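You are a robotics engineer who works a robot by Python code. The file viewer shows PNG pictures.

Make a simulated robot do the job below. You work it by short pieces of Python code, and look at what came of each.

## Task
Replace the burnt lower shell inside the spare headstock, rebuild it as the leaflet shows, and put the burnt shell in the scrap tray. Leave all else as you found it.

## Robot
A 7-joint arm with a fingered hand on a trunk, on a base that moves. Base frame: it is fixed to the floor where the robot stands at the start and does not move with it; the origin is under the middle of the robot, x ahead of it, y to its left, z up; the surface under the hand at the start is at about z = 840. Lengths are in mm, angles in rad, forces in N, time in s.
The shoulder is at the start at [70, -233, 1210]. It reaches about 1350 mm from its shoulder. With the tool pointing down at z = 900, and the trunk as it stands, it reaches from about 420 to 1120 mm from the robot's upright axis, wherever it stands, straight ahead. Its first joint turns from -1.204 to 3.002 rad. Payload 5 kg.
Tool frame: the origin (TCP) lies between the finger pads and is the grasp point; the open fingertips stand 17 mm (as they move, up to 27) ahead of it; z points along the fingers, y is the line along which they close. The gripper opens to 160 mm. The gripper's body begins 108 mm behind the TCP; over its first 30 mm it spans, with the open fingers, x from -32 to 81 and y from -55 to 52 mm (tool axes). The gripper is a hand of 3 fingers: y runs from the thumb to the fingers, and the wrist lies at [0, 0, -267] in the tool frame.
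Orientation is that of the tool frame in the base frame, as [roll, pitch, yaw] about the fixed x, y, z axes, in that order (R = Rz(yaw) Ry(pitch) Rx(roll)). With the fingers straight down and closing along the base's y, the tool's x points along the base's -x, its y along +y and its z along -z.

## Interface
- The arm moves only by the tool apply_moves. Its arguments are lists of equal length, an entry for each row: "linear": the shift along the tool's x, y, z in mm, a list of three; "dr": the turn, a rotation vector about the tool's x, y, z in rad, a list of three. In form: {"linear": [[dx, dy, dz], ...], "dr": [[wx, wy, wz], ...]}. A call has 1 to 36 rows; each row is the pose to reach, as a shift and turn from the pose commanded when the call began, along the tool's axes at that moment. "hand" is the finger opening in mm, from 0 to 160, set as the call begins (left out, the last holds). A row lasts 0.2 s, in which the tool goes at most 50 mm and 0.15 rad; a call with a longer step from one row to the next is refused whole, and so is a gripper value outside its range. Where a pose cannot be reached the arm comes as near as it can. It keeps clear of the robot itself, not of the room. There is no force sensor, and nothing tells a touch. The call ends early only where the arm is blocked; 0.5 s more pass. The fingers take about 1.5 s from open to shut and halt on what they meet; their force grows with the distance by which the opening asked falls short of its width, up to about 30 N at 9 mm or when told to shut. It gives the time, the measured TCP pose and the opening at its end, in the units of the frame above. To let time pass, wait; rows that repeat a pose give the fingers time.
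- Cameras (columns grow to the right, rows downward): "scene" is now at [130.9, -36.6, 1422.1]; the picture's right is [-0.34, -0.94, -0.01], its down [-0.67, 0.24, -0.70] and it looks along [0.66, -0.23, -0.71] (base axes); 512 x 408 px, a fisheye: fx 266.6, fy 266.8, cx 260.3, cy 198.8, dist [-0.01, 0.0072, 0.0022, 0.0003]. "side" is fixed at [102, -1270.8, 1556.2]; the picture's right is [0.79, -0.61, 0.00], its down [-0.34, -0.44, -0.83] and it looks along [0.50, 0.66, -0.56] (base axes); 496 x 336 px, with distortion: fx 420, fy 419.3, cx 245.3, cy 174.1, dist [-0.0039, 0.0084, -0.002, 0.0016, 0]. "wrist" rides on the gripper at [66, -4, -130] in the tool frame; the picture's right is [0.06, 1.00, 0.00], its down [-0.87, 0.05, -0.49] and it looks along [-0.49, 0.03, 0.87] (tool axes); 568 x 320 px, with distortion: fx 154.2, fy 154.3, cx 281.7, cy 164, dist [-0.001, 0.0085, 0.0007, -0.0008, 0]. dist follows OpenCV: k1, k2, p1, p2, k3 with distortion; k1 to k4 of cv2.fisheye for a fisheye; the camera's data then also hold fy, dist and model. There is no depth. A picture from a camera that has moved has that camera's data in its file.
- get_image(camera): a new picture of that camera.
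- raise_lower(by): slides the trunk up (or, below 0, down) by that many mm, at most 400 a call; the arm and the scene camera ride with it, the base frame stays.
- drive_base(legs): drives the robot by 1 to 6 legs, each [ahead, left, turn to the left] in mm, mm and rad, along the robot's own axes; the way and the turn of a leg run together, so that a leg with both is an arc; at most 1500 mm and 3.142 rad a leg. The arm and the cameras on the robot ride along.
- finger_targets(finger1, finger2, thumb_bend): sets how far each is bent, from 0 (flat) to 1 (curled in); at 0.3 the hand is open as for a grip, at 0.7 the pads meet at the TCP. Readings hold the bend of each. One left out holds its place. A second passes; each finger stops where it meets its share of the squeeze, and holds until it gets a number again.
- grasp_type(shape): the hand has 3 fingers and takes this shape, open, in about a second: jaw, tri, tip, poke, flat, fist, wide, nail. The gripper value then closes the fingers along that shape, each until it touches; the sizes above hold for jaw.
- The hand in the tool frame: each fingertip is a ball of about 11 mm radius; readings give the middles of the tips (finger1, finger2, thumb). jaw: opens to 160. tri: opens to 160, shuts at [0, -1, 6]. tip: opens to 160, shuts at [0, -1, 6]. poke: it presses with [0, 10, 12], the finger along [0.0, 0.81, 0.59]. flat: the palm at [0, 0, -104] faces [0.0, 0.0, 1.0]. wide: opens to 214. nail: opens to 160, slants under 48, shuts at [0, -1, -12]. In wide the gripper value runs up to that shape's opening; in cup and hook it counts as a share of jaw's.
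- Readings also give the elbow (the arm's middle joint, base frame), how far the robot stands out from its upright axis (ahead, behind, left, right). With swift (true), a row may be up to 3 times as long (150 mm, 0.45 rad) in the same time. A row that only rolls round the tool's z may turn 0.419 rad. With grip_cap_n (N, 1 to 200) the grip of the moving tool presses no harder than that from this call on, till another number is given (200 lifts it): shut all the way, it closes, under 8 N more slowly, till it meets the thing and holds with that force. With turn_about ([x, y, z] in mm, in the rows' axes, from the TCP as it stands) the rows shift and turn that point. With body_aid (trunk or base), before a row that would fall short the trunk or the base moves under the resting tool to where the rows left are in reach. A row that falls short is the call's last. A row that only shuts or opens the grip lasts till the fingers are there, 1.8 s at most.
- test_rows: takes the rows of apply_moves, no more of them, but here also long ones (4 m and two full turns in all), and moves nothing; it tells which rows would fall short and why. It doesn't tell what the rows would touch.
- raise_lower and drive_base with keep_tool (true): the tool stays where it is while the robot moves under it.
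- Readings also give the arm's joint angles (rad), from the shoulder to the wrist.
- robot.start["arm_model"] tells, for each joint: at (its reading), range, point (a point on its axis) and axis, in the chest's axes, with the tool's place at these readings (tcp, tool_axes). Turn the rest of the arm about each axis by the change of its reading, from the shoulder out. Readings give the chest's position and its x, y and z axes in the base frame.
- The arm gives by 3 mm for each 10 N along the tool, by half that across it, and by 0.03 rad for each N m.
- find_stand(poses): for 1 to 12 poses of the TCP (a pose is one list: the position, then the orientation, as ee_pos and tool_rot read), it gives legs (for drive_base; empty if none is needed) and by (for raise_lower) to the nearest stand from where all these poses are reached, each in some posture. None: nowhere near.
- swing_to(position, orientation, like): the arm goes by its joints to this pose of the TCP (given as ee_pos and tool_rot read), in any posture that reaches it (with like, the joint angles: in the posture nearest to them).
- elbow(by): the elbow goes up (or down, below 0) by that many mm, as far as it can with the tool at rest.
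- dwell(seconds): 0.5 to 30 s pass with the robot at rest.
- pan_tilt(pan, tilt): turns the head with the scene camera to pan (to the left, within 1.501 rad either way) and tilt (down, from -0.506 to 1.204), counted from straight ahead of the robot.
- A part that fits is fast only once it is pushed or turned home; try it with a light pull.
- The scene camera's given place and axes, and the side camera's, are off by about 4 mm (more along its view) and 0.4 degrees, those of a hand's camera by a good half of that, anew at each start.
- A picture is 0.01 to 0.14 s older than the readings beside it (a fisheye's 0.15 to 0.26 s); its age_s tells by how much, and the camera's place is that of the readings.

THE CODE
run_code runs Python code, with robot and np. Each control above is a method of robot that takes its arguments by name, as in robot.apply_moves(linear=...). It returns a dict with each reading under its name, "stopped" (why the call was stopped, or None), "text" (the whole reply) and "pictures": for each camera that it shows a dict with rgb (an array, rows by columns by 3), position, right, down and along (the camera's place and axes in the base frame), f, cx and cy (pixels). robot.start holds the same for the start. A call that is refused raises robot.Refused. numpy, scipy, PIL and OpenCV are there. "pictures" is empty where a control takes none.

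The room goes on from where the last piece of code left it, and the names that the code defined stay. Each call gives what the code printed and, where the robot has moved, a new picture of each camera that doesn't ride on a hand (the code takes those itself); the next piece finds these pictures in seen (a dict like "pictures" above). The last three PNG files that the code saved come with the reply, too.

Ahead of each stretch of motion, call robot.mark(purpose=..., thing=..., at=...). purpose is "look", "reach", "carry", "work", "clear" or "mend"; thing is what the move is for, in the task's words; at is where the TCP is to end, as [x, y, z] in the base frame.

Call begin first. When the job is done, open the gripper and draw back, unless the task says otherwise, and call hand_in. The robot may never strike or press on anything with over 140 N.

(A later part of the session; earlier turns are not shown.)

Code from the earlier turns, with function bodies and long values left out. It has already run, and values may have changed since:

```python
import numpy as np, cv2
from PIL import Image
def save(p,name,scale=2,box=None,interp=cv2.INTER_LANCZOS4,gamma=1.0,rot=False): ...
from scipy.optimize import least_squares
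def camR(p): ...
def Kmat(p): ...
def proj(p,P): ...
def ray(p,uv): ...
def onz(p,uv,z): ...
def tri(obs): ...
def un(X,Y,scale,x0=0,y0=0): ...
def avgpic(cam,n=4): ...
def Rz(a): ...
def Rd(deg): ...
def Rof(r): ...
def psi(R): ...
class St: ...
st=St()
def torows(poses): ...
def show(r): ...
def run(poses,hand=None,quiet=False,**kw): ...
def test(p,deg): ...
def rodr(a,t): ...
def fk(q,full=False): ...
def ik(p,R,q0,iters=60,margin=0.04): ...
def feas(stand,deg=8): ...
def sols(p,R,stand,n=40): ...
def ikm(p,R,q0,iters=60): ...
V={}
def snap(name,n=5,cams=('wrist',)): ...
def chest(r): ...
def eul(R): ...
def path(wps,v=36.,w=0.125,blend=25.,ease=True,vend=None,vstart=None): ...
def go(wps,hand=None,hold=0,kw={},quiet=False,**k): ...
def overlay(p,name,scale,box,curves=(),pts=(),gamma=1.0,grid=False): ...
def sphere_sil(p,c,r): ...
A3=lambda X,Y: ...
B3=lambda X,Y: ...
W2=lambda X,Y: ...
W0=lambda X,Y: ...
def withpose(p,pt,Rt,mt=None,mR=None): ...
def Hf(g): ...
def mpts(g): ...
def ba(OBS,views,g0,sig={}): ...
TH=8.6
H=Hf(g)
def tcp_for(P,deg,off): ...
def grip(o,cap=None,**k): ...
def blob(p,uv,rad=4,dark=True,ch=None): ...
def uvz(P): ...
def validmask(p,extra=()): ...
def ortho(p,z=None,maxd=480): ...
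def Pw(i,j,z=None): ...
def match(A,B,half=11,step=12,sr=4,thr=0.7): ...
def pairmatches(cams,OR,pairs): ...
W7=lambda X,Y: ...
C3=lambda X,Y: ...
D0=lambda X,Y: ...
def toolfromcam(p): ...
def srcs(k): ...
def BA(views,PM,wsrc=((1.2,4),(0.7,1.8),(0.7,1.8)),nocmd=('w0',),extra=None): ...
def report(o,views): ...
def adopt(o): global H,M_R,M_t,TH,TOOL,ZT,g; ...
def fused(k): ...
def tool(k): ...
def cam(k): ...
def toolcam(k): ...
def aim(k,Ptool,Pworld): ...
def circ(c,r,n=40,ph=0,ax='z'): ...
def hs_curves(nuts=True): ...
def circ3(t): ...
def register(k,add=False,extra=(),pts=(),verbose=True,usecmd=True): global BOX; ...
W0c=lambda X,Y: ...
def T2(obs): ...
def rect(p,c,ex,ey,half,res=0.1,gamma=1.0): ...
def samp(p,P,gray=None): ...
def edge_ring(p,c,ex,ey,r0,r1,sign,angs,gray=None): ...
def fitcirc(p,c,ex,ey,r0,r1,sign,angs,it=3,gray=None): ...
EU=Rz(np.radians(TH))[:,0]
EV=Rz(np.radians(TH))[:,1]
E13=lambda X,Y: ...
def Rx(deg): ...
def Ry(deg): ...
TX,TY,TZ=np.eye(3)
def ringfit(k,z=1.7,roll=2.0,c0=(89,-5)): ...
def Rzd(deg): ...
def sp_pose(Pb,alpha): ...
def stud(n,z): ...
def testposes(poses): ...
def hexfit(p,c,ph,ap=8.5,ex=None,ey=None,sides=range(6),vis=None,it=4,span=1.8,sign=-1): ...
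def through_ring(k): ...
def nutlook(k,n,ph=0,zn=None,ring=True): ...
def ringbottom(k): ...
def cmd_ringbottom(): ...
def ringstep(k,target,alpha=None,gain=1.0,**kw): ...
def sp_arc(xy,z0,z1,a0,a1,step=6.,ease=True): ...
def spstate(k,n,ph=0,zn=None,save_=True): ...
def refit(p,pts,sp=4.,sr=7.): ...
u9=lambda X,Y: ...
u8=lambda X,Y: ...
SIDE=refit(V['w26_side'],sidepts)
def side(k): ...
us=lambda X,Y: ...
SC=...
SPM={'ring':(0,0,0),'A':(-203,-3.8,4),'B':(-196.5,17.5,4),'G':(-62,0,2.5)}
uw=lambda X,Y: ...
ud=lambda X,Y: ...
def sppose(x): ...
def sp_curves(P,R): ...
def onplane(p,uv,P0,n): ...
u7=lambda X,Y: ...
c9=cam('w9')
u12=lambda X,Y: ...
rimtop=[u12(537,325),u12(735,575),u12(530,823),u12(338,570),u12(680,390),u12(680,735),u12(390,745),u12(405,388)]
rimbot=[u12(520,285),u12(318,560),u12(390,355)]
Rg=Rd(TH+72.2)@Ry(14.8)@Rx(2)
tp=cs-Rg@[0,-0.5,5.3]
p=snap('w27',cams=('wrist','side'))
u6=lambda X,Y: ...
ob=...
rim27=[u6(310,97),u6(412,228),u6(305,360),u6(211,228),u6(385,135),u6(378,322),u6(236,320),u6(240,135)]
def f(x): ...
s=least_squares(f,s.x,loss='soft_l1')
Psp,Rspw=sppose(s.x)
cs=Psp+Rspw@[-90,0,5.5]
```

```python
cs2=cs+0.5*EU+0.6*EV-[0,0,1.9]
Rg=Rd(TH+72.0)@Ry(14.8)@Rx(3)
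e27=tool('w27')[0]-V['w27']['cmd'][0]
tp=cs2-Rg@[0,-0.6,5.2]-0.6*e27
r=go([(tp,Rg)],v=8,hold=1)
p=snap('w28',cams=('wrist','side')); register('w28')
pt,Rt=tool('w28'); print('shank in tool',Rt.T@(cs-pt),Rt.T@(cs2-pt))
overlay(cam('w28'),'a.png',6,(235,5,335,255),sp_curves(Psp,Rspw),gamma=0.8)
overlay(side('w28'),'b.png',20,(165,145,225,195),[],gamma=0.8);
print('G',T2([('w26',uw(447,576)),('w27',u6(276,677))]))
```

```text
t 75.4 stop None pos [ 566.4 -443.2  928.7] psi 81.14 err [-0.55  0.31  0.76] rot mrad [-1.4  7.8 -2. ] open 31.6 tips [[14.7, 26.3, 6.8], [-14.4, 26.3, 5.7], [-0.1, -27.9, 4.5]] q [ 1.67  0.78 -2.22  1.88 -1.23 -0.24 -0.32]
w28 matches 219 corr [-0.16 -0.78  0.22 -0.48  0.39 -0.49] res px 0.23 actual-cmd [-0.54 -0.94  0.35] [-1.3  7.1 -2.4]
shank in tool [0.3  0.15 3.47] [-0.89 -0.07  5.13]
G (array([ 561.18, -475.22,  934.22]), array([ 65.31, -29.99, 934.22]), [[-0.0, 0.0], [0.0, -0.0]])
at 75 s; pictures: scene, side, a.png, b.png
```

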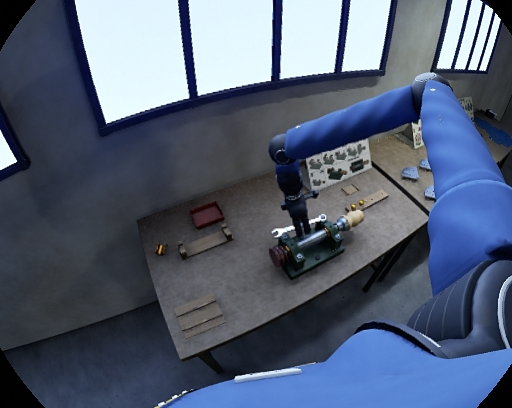

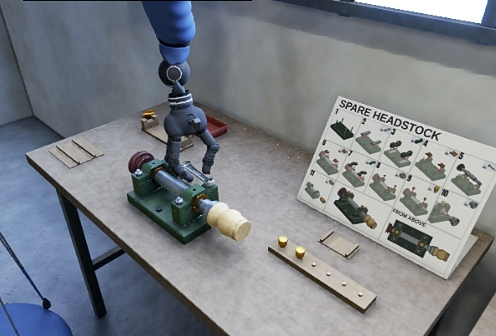

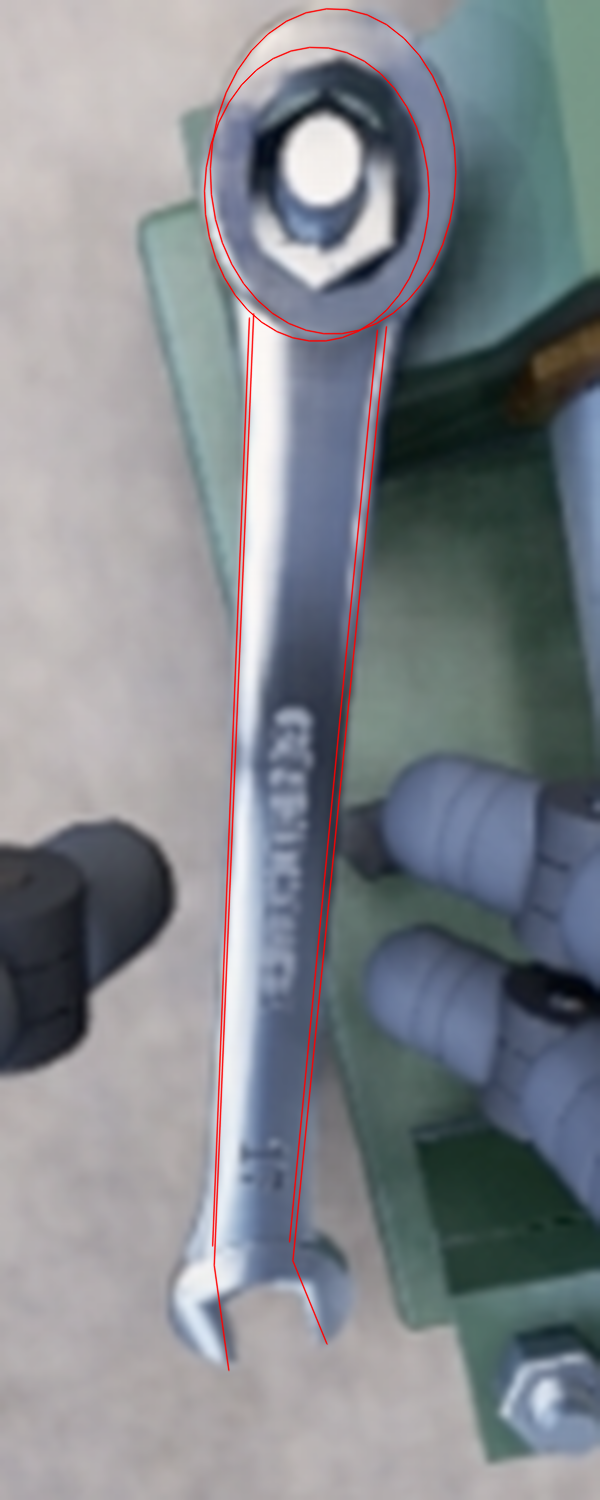

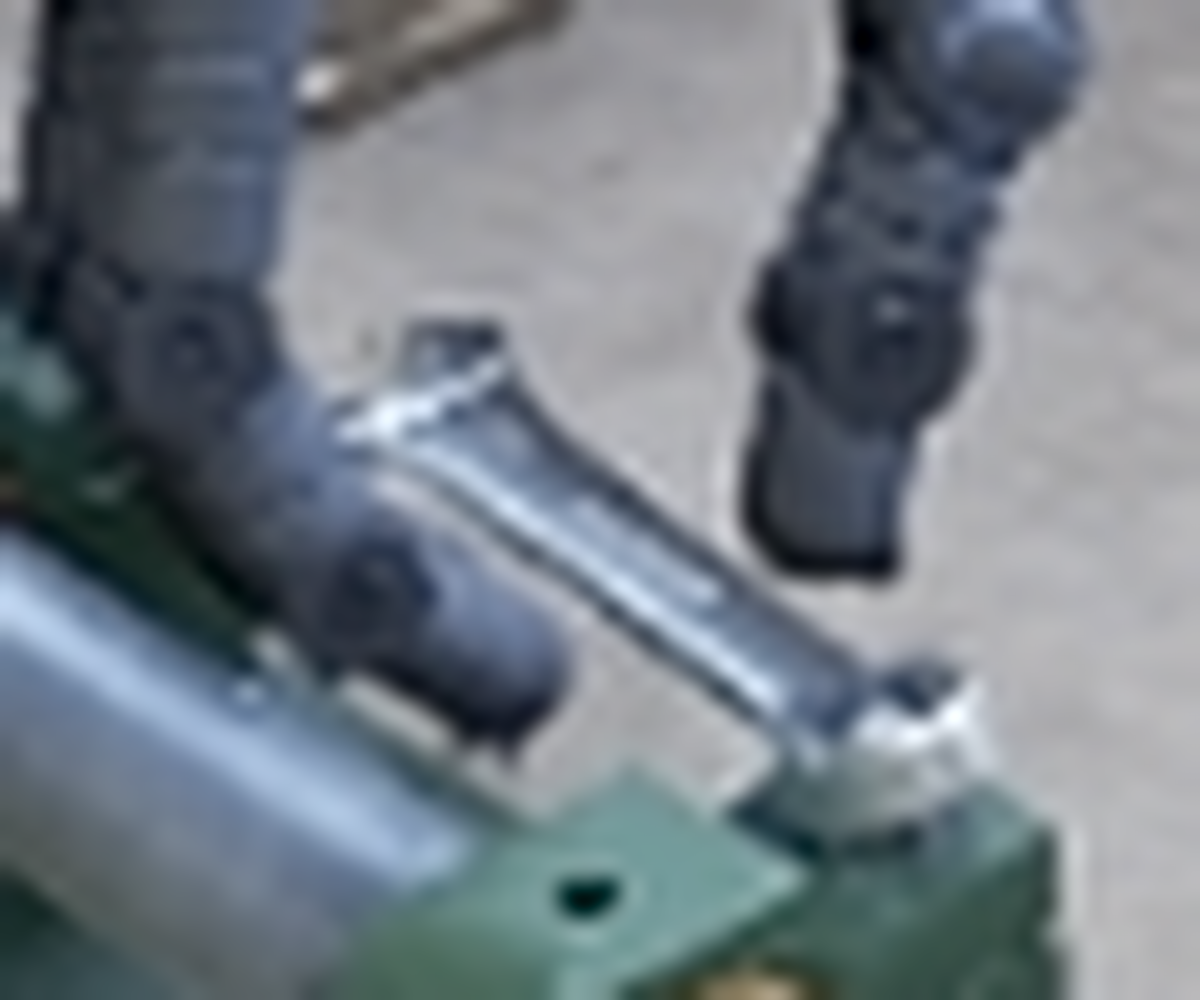

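```python
u5=lambda X,Y:un(X,Y,5,205,0)
tc=toolcam('w19'); Rs19=Rx(3.3)@Rzd(-1.9); top19=np.array([88.2,-6.5,1.65])
def tosp(uv,h): 
    P=onplane(tc,uv,top19+h*Rs19[:,2],Rs19[:,2]); return Rs19.T@(P-top19)
SPM.update(G=tosp(u5(378,617),2.5),E=tosp(u5(362,868),2.5),A=tosp(u5(343,1158),3),B=tosp(u5(421,1143),3),s17=tosp(u5(357,998),2.5))
print(SPM)
o28=[('G',u6(293,708)),('E',u6(277,1008)),('A',u6(228,1362)),('B',u6(322,1340)),('s17',u6(262,1167))]
rim28=[u6(333,12),u6(456,175),u6(327,338),u6(212,170),u6(420,55),u6(420,288),u6(242,285),u6(248,55)]
def f(x):
    P=x[:3]; R=Ry(x[4])@Rzd(x[3])@Rx(x[5]); r=[(proj(tc,P+R@np.array(SPM[n]))[0]-uv)/0.4 for n,uv in o28]
    r.append([(np.linalg.norm(onplane(tc,uv,P,R[:,2])-P)-13.5)/0.2 for uv in rim28]); r.append([(x[5]-7)/3])
    return np.concatenate(r)
s=least_squares(f,[90,0,0,0,0,7]); print(s.x,s.fun.round(1),np.sqrt(np.diag(np.linalg.inv(s.jac.T@s.jac))))
x=s.x; print('shank centre in tool',x[:3]+Ry(x[4])@Rzd(x[3])@Rx(x[5])@[-90,0,5.5])
```

```text
{'ring': (0, 0, 0), 'A': array([-203.74,   -3.24,    3.  ]), 'B': array([-198.54,   17.66,    3.  ]), 'G': array([-57.37,   2.66,   2.5 ]), 'E': array([-110.06,    0.56,    2.5 ]), 'throat': (-177.5, 0, 2), 's17': array([-146.14,   -0.1 ,    2.5 ])}
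[89.95  1.22 -2.13  0.45  0.81  7.61] [ 7.1 -0.6 -2.   1.6 -0.  -0.7  0.1 -0.6 -2.2  0.6 -0.4  0.5  0.7 -1.1  1.1  0.3  0.   0.5  0.2] [0.13 0.1  0.51 0.09 0.21 1.5 ]
shank centre in tool [ 0.05 -0.21  4.59]
at 75 s; pictures: none, as the robot has not moved
```

```python
r=grip(0,7)
r=run([(st.p,st.R)]*2,hand=0,grip_cap_n=200)
p=snap('w29',cams=('wrist','side')); register('w29')
save(p,'a.png',6,(235,0,335,250),gamma=0.8)
overlay(side('w29'),'b.png',20,(165,145,225,195),[],gamma=0.8);
```

```text
t 76.8 stop None pos [ 566.4 -443.2  928.7] psi 81.07 err [-0.55  0.31  0.76] rot mrad [ 0.6  7.5 -3. ] open 12.3 tips [[14.8, 17.1, 7.1], [-14.5, 16.2, 5.0], [0.1, -18.8, 4.8]] q [ 1.67  0.78 -2.22  1.88 -1.23 -0.24 -0.32]
t 77.7 stop None pos [ 566.5 -443.2  928.7] psi 81.07 err [-0.45  0.31  0.76] rot mrad [ 0.6  7.5 -3. ] open 5.7 tips [[15.2, 5.7, 2.0], [-15.2, 4.3, 1.9], [-0.2, -3.3, -0.8]] q [ 1.67  0.78 -2.22  1.88 -1.23 -0.24 -0.32]
w29 matches 237 corr [-0.   -0.48  0.16 -0.8   0.34 -0.18] res px 0.22 actual-cmd [-0.31 -0.63  0.29] [-0.6  6.8 -2.8]
at 78 s; pictures: scene, side, a.png, b.png
```

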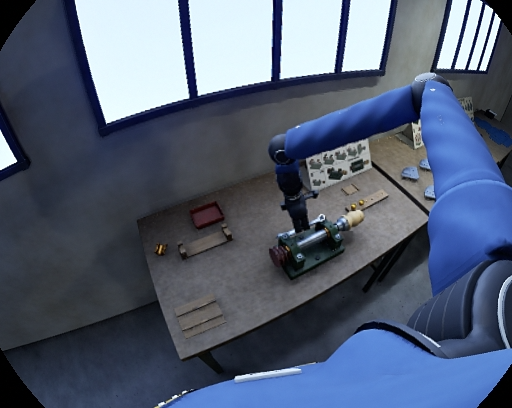

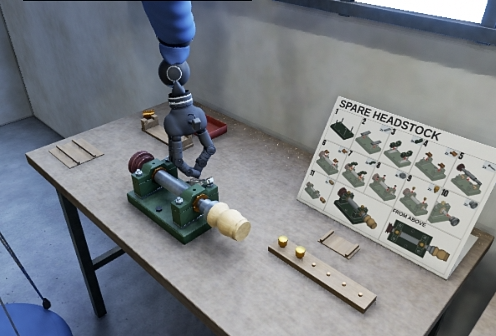

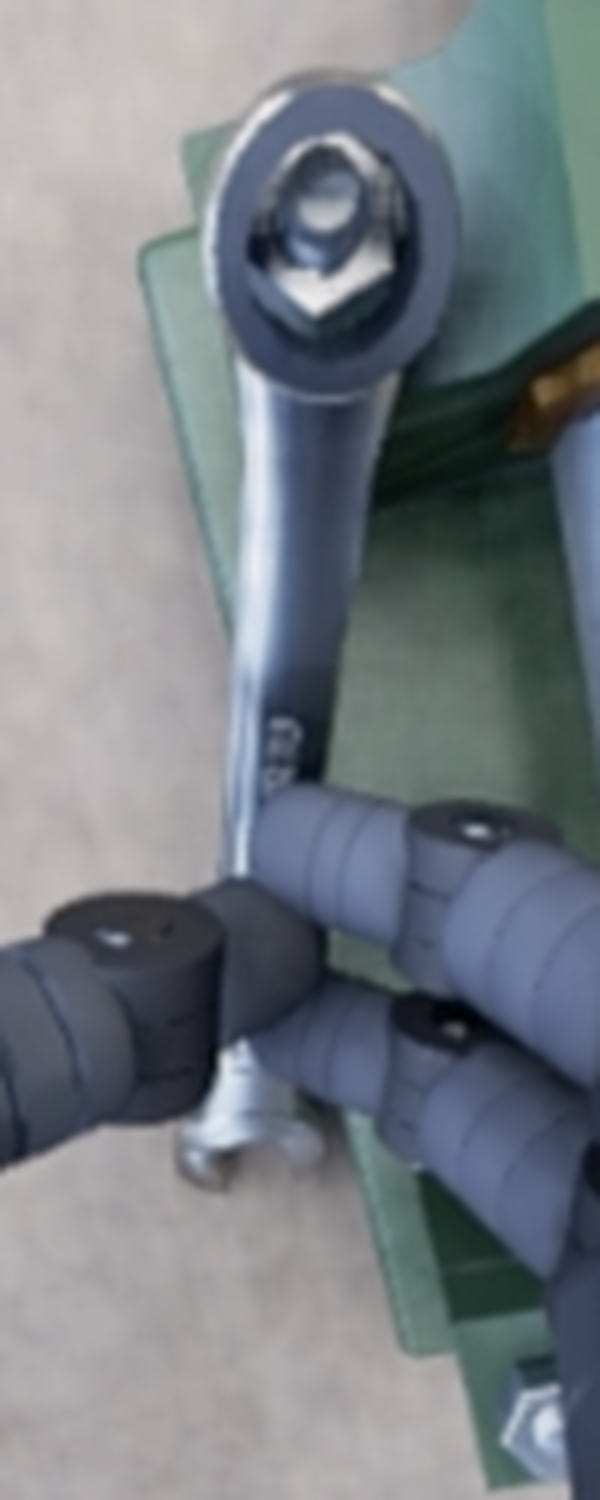

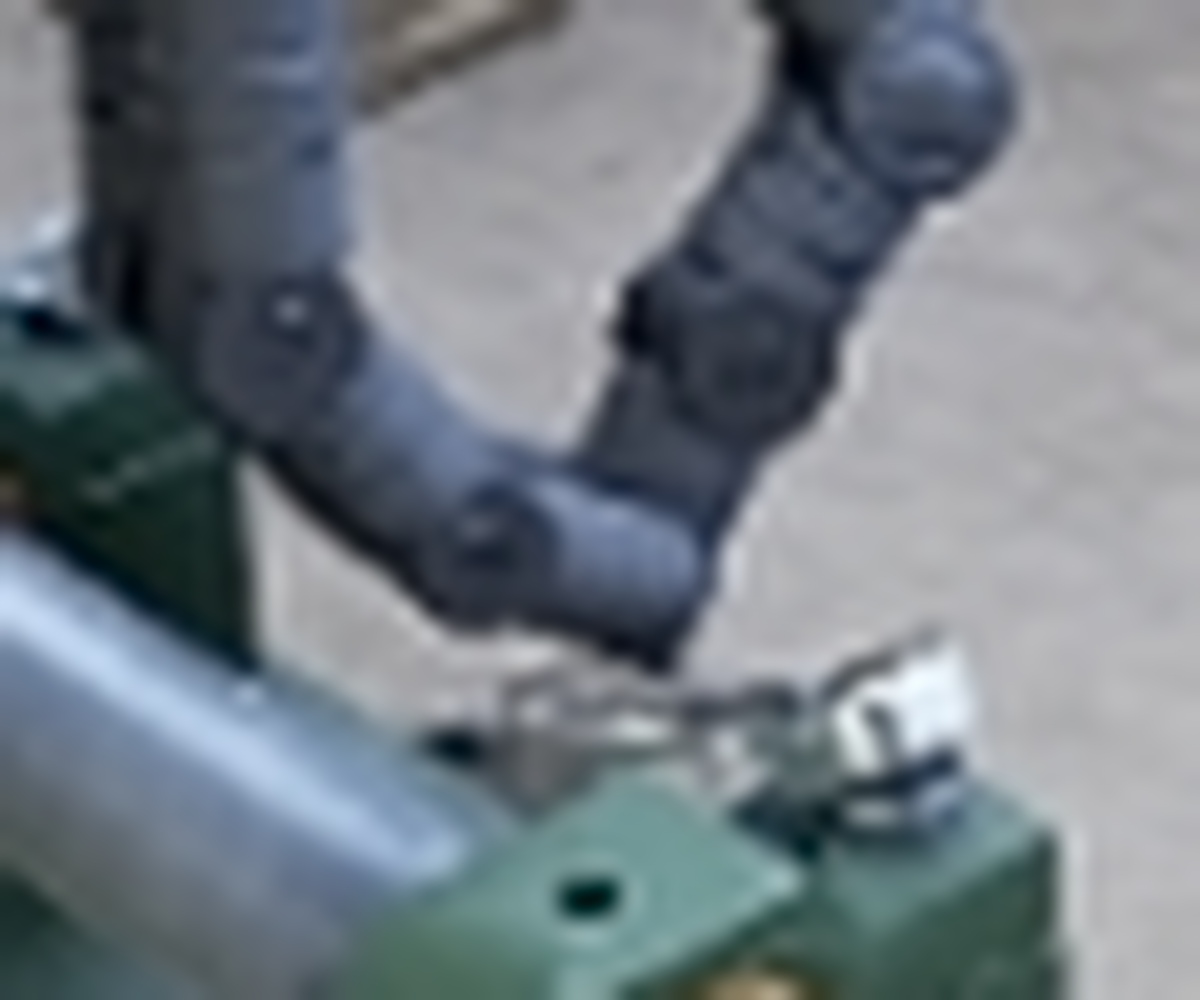

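```python
snap('w29',5,('scene',))
save(V['w29_scene'],'c.png',14,(262,185,350,260),gamma=0.7)
ims=[]
for k,box in [('w28',(175,150,225,190)),('w27',(175,140,225,180)),('w3',(160,150,220,190)),('w20',(215,160,265,200))]:
    pt,Rt=tool(k); p=side(k)
    im=overlay(p,None,14,(box[0],box[1],box[0]+50,box[1]+40),[sphere_sil(p,pt+Rt@t,10) for t in V[k]['tips']],gamma=0.7); ims.append(im)
Image.fromarray(np.vstack([np.hstack(ims[:2]),np.hstack(ims[2:])])).save('b.png')
save(V['w29'],'a.png',2.5,gamma=0.8)
```

```text
at 78 s; pictures: c.png, b.png, a.png
```

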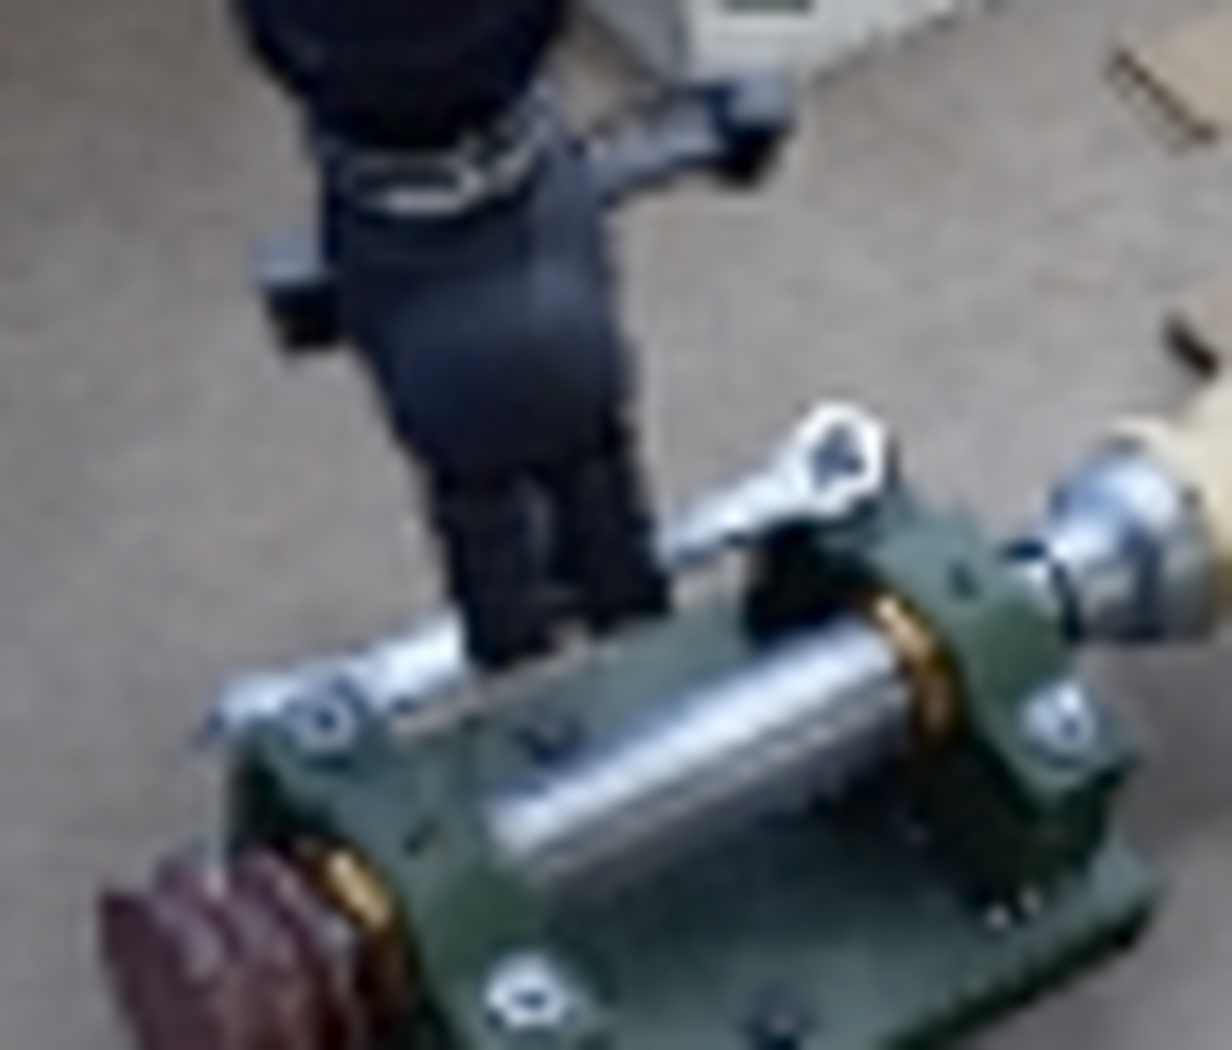

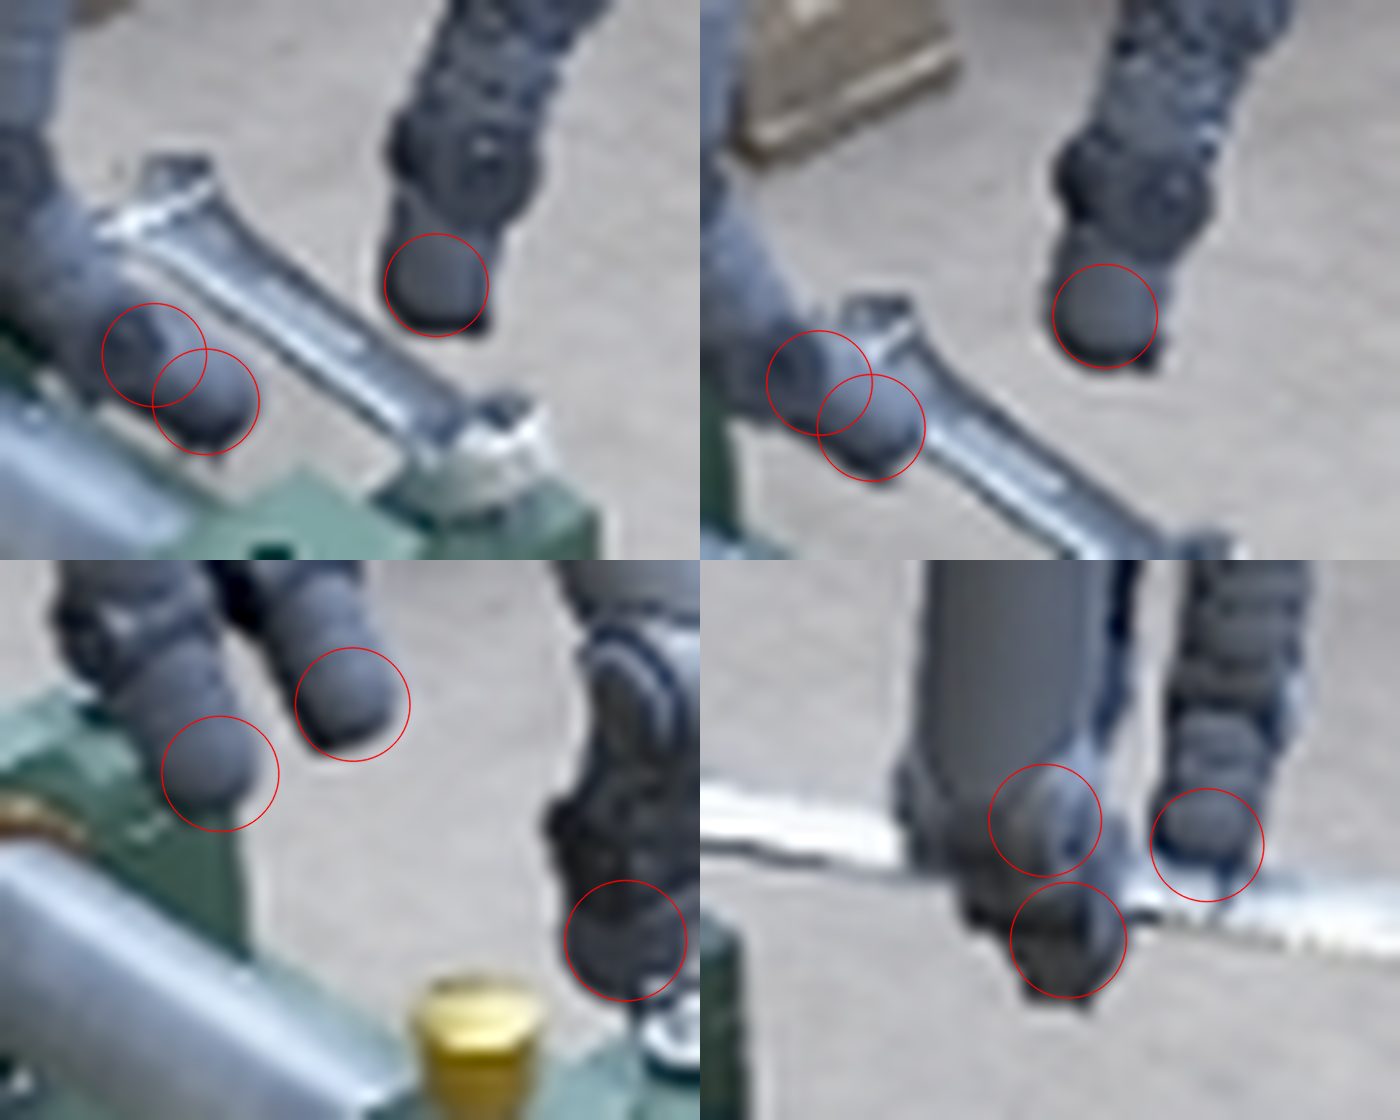

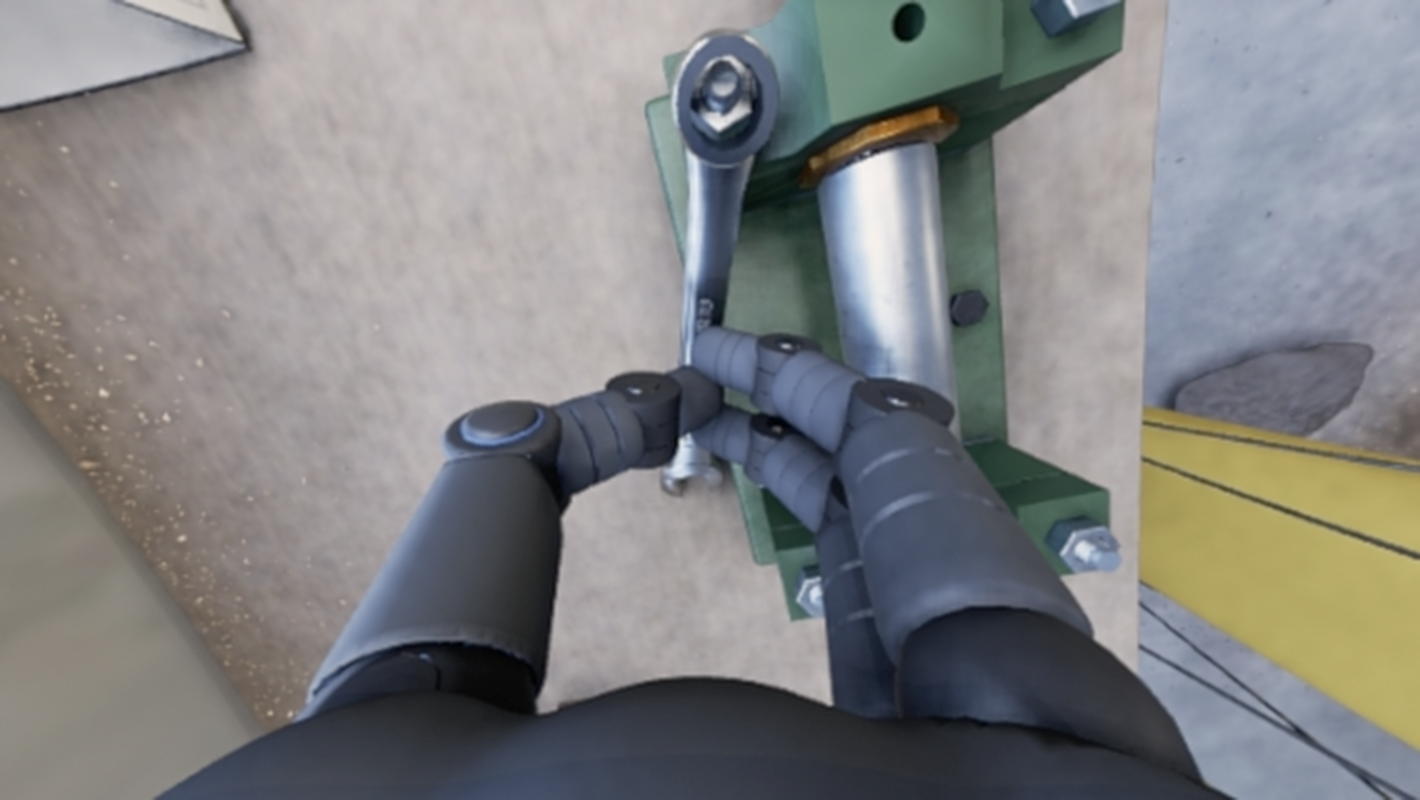

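```python
u60=lambda X,Y:un(X,Y,6,235,0)
SPM['G']=np.array([-56.5,0.5,2.5])
ob=[('A',cam('w29'),u60(222,1188)),('B',cam('w29'),u60(308,1170)),('G',cam('w29'),u60(288,720)),('ring',SC,us(840,452)),('A',SC,us(203,738))]
rim29=[u60(335,79),u60(452,230),u60(325,397),u60(220,235),u60(418,125),u60(418,338),u60(245,340),u60(255,125)]
def f(x):
    P,R=sppose(x); r=[(proj(c_,P+R@np.array(SPM[n]))[0]-uv)/0.6 for n,c_,uv in ob]
    r.append([(np.linalg.norm(onplane(cam('w29'),uv,P,R[:,2])-P)-13.45)/0.25 for uv in rim29])
    r.append([(min((P+R@[-203,-3.5,8])[2],(P+R@[-198,17.6,8])[2])-841)/1.0,(x[5]-5)/5])
    return np.concatenate(r)
s=least_squares(f,[47,-80,955,72,32,5],loss='soft_l1'); print(s.x,(s.fun).round(1),np.sqrt(np.diag(np.linalg.inv(s.jac.T@s.jac))))
Psp,Rspw=sppose(s.x)
for d in (75,90,110,130): print(d,uvz(Psp+Rspw@[-d,0,5.5]))
overlay(cam('w29'),'a.png',6,(235,0,335,215),sp_curves(Psp,Rspw),gamma=0.8)
overlay(side('w29'),'b.png',20,(165,155,225,200),sp_curves(Psp,Rspw),gamma=0.8);
```

```text
[ 47.87 -78.44 953.31  69.07  32.01  17.85] [ 0.7  1.4 -1.9  0.5  0.  -4.1 -0.7  1.9 -1.9  3.3  0.2 -0.4  1.  -2.1 -1.6 -0.4 -2.8  0.6 -3.7  2.6] [0.37 0.93 1.92 0.38 0.57 4.24]
75 [ 71.18 -22.23 909.12]
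90 [ 75.72 -10.35 901.17]
110 [ 81.78   5.49 890.57]
130 [ 87.84  21.33 879.97]
at 78 s; pictures: a.png, b.png
```

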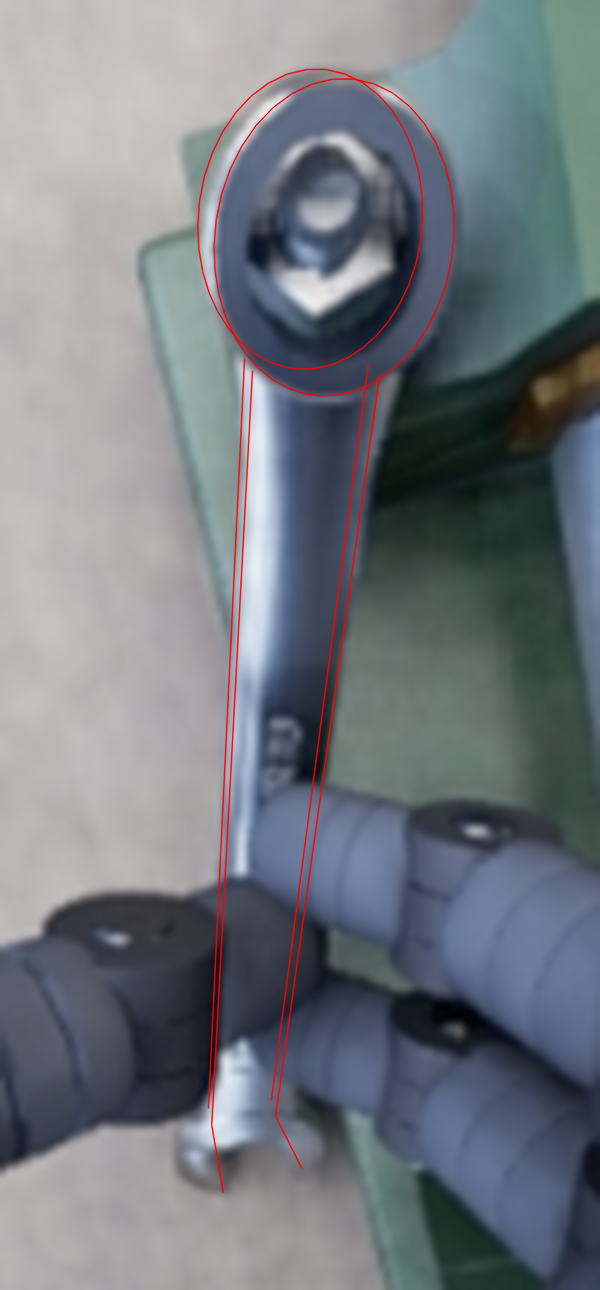

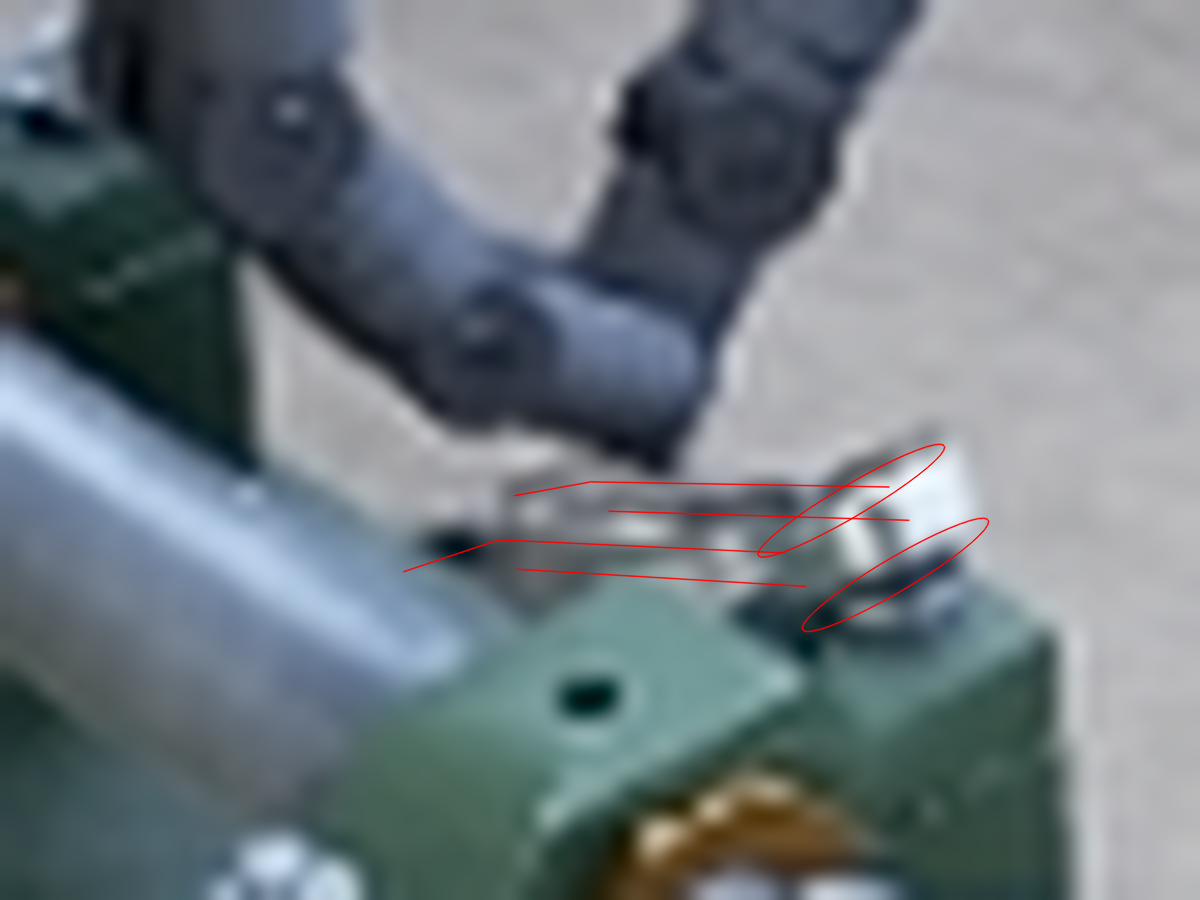

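```python
robot.mark(purpose='mend',thing='grip the spanner anew with the nails',at=(Psp+Rspw@[-100,0,0]).tolist())
r=go([(H(100,0,995),Rd(TH+70)@Ry(15))],v=25)
r=robot.grasp_type(shape='nail'); st.r=r; print(r['text'])
Rg=Rd(TH+70)@Ry(30)
cs=Psp+Rspw@[-100,0,5.5]
r=go([(cs-Rg[:,2]*55,Rg)],hand=30,v=10,w=0.05,hold=2,kw={'grip_cap_n':12})
p=snap('w30',cams=('wrist','side','scene')); register('w30')
pt,Rt=tool('w30')
overlay(cam('w30'),'a.png',6,(205,0,365,235),[sphere_sil(cam('w30'),pt+Rt@t,9.5) for t in V['w30']['tips']]+sp_curves(Psp,Rspw),gamma=0.7)
overlay(side('w30'),'b.png',18,(155,130,230,195),[sphere_sil(SIDE,pt+Rt@t,9.5) for t in V['w30']['tips']],gamma=0.7);
```

```text
t 79.3 stop None pos [ 590.  -440.7  994.6] psi 78.73 err [-1.06 -0.25 -0.4 ] rot mrad [2.8 4.9 4.4] open 0.1 tips [[14.5, 3.1, 5.5], [-14.5, 2.8, 4.3], [-0.8, -5.5, 1.9]] q [ 1.76  0.77 -2.18  1.85 -1.32 -0.09 -0.32]
t: 80.2
ee_pos: [590.0, -440.8, 994.6]
tool_rot: [3.136, -0.262, -1.767]
opening: 149.1
shape: nail
bend: [0.34, 0.32, 0.33]
fingertips: [[14.6, 81.6, 9.1], [-14.7, 86.7, 7.0], [-0.2, -85.8, 6.7]]
joint angles: [1.756, 0.766, -2.182, 1.854, -1.325, -0.086, -0.318]
elbow: [389.4, -647.9, 1553.4]
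trunk travel left (down, up): [-886.0, 54.0]
robot x, y, heading: [-100.3, -49.7, 0.002]
stands out: [791.0, 280.0, 280.0, 707.0]
chest position: [-93.8, -56.5, 1495.6]
chest axes: [[1.0, 0.0002, -0.0046], [-0.0002, 1.0, 0.0045], [0.0046, -0.0045, 1.0]]
head pan, tilt: [-0.342, 0.785]
t 83.0 stop None pos [ 577.  -419.5  944.3] psi 78.63 err [ 1.11 -0.46  0.8 ] rot mrad [5.9 1.1 2.6] open 30.9 tips [[14.9, 26.1, -11.1], [-15.4, 25.4, -11.8], [-0.3, -27.8, -12.7]] q [ 1.7   0.52 -2.31  1.78 -1.4  -0.1  -0.13]
w30 matches 264 corr [-0.29  0.14  0.22  0.49  0.   -0.31] res px 0.19 actual-cmd [ 0.14 -0.34  0.64] [5.6 1.1 2.1]
at 83 s; pictures: scene, side, a.png, b.png
```

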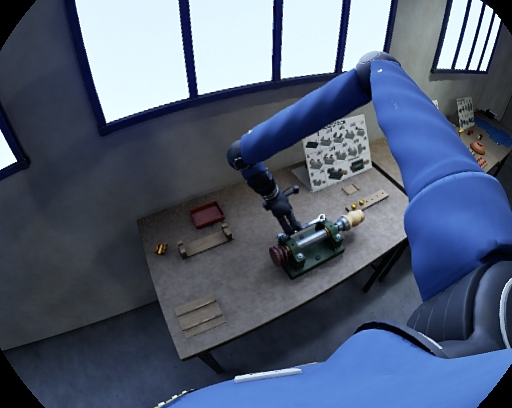

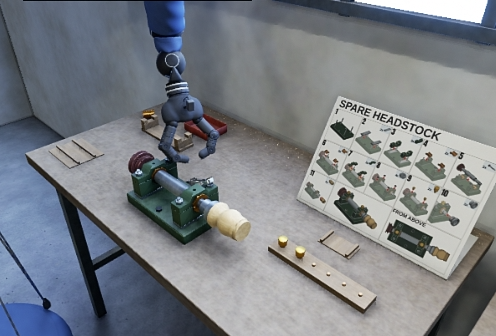

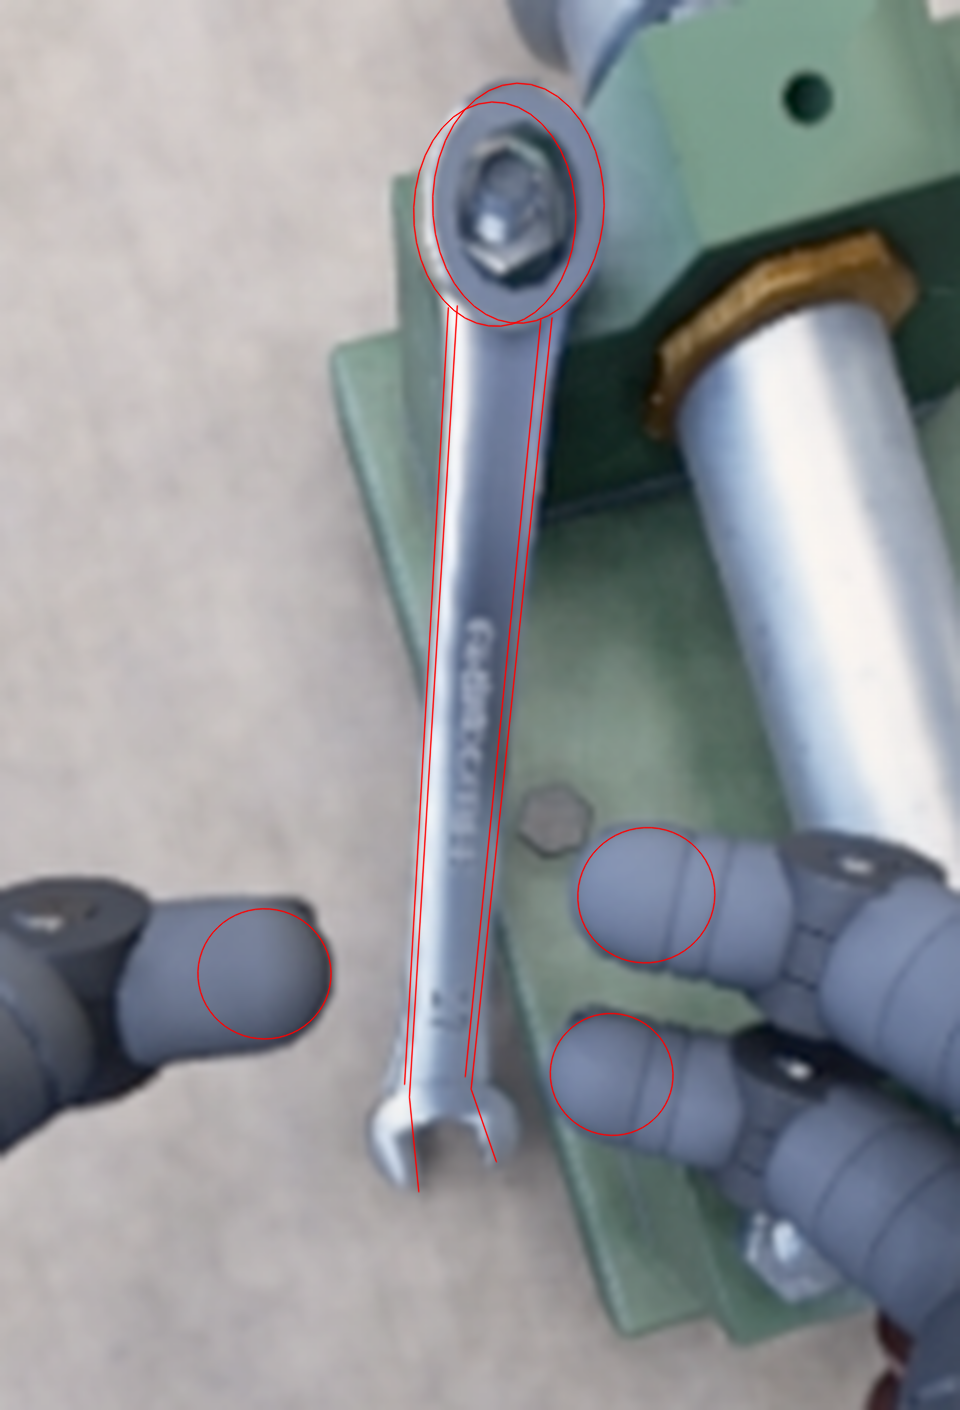

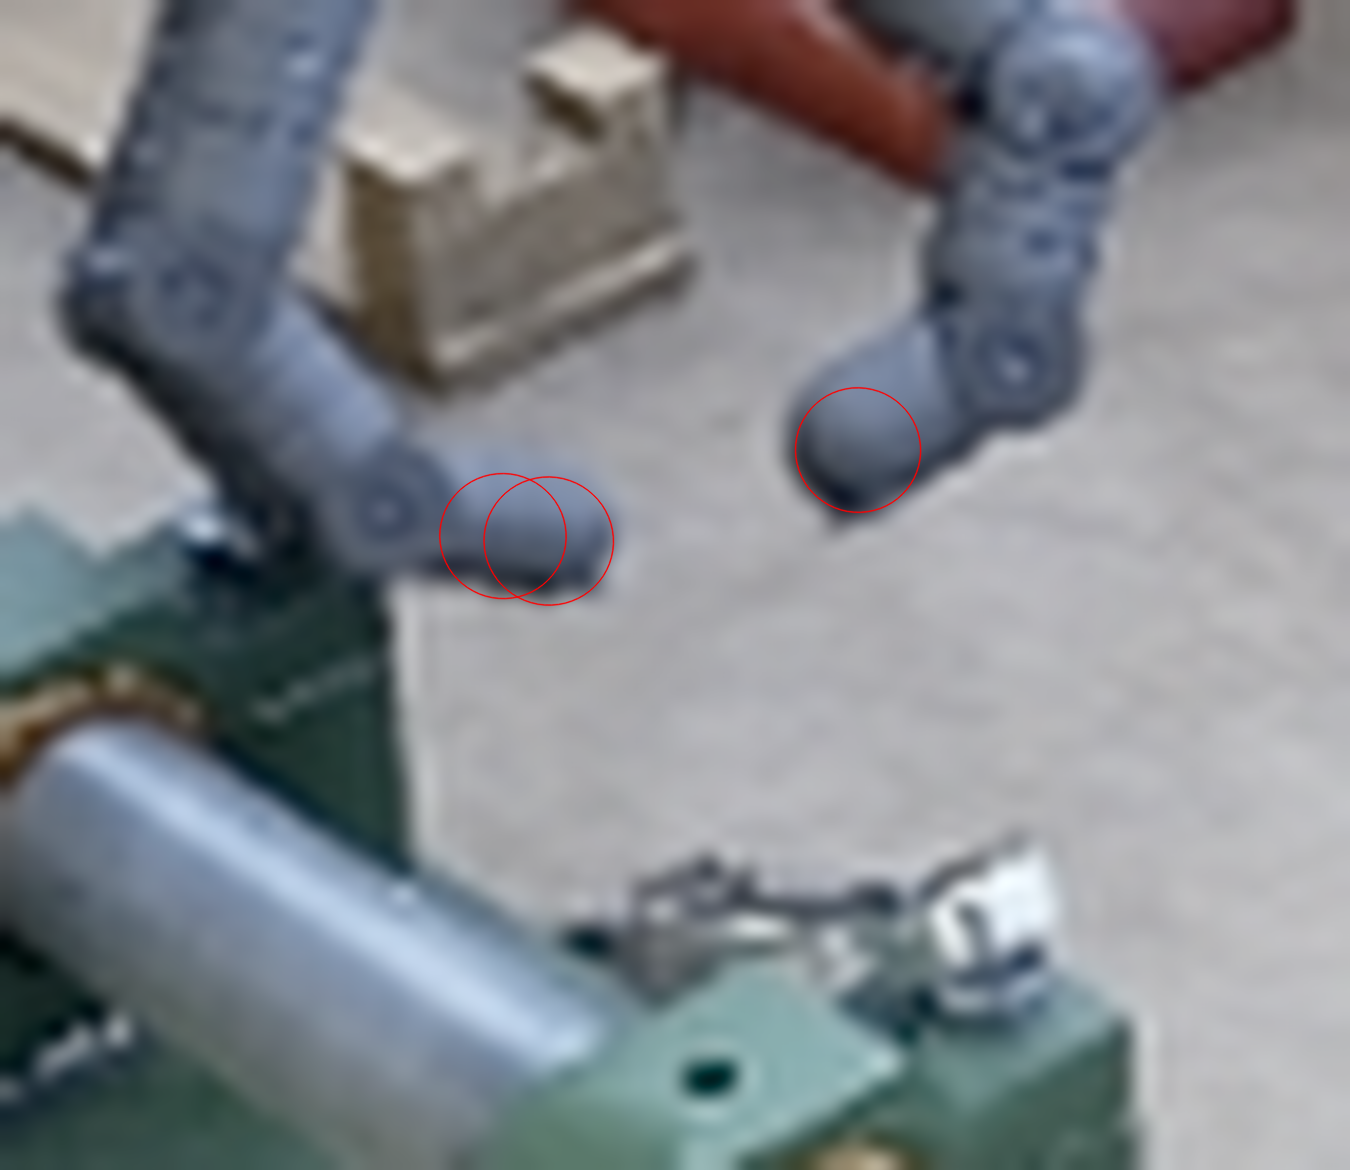

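```python
u30=lambda X,Y:un(X,Y,6,205,0)
print('G',T2([('w29',u60(288,718)),('w30',u30(483,618))]))
print('ring',T2([('w29',u60(335,237)),('w30',u30(518,203))]))
SPM['G']=np.array([-57.0,0.5,2.5])
u18=lambda X,Y:un(X,Y,18,155,130)
ob=[('A',cam('w29'),u60(222,1188)),('B',cam('w29'),u60(308,1170)),('G',cam('w29'),u60(288,718)),('ring',SC,us(840,452)),('A',SC,us(203,738)),
('G',cam('w30'),u30(483,618)),('E',cam('w30'),u30(458,862)),('s17',cam('w30'),u30(447,1013)),('A',cam('w30'),u30(407,1190)),('B',cam('w30'),u30(492,1165)),('farrim',SIDE,u18(1022,842)),('B',SIDE,u18(565,940))]
SPM['farrim']=np.array([12.5,-5,0])
rim30=[u30(517,82),u30(603,205),u30(515,323),u30(434,205)]
def f(x):
    P,R=sppose(x); r=[(proj(c_,P+R@np.array(SPM[n]))[0]-uv)/0.5 for n,c_,uv in ob]
    for k,pts_,h in (('w29',rim29,0),('w30',rim30,0),('w30',[u30(419,215)],11),('w29',[u60(205,235)],11)):
        c0=P+h*R[:,2]; r.append([(np.linalg.norm(onplane(cam(k),uv,c0,R[:,2])-c0)-13.45)/0.25 for uv in pts_])
    r.append([(min((P+R@[-203,-3.5,8])[2],(P+R@[-198,17.6,8])[2])-841)/2.0])
    return np.concatenate(r)
s=least_squares(f,s.x,loss='soft_l1'); print(s.x,(s.fun).round(1),np.sqrt(np.diag(np.linalg.inv(s.jac.T@s.jac))))
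Psp,Rspw=sppose(s.x); xsp=s.x
for d in (90,102,110): print(d,uvz(Psp+Rspw@[-d,0,5.5]))
def chain(o,shape='jaw'):
    h=o/2+11
    if shape=='jaw':
        F=[(h,6,10.5),(h+20.5,-11,11),(40+0.55*(h-5)+5,-51,13),(42,-100,14)]; T=[(-h,4.6,11),(-h-10,-20,12),(-48-0.5*h,-53,15),(-36,-108,15)]
        F.insert(0,(h-1,6+11,2)); T.insert(0,(-h-1,4.6+12,2))
    else:
        F=[(h-6,-1,1.5),(h,-11.5,10.5),(h+26,-17,11),(h+41,-53,13),(42,-100,14)]; T=[(-h+6,-1,1.5),(-h,-12.5,11),(-h-25,-21,12),(-h-41,-60,15),(-36,-108,15)]
    out=[]
    for x,C in ((15,F),(-15,F),(0,T)):
        C=np.array(C,float)
        for a,b in zip(C[:-1],C[1:]):
            for t in np.linspace(0,1,6): c_=a+(b-a)*t; out.append((x,c_[0],c_[1],c_[2]))
    return np.array(out)
def sdbox(P,lo,hi):
    d=np.maximum(np.array(lo)-P,P-np.array(hi)); return np.linalg.norm(np.maximum(d,0),axis=1)+np.minimum(d.max(1),0)
def sdcyl(P,r,v0,v1,z=920.):
    d=np.c_[np.hypot(P[:,0],P[:,2]-z)-r,np.maximum(v0-P[:,1],P[:,1]-v1)]; return np.linalg.norm(np.maximum(d,0),axis=1)+np.minimum(d.max(1),0)
from shapely.geometry import Polygon,Point
```

```text
G (array([ 561.71, -478.41,  922.1 ]), array([ 65.37, -33.22, 922.1 ]), [[-0.2, -0.0], [0.1, 0.0]])
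ring (array([ 550.92, -527.81,  952.05]), array([ 47.42, -80.48, 952.05]), [[-0.0, -0.0], [0.0, 0.0]])
[ 47.67 -78.55 953.07  68.59  32.17  15.84] [-0.4  0.3 -3.4  0.2 -0.3 -4.  -0.8  2.5 -2.1  3.7 -0.1 -2.1  0.4  3.6 -1.1 -0.3  3.  -0.   0.1  0.5 -2.5  4.8 -2.3  2.7  0.2 -1.7  1.4 -1.7 -2.2 -1.4 -2.
  0.7  0.9 -1.4  0.5 -0.6 -1.4 -0.9 -2. ] [0.24 0.53 0.86 0.18 0.33 1.57]
90 [ 75.85 -10.8  900.67]
102 [ 79.55  -1.34 894.28]
110 [ 82.03   4.96 890.02]
Traceback (most recent call last):
  File "code56", line 37, in <module>
    from shapely.geometry import Polygon,Point
ModuleNotFoundError: No module named 'shapely'
at 83 s; pictures: none, as the robot has not moved
```

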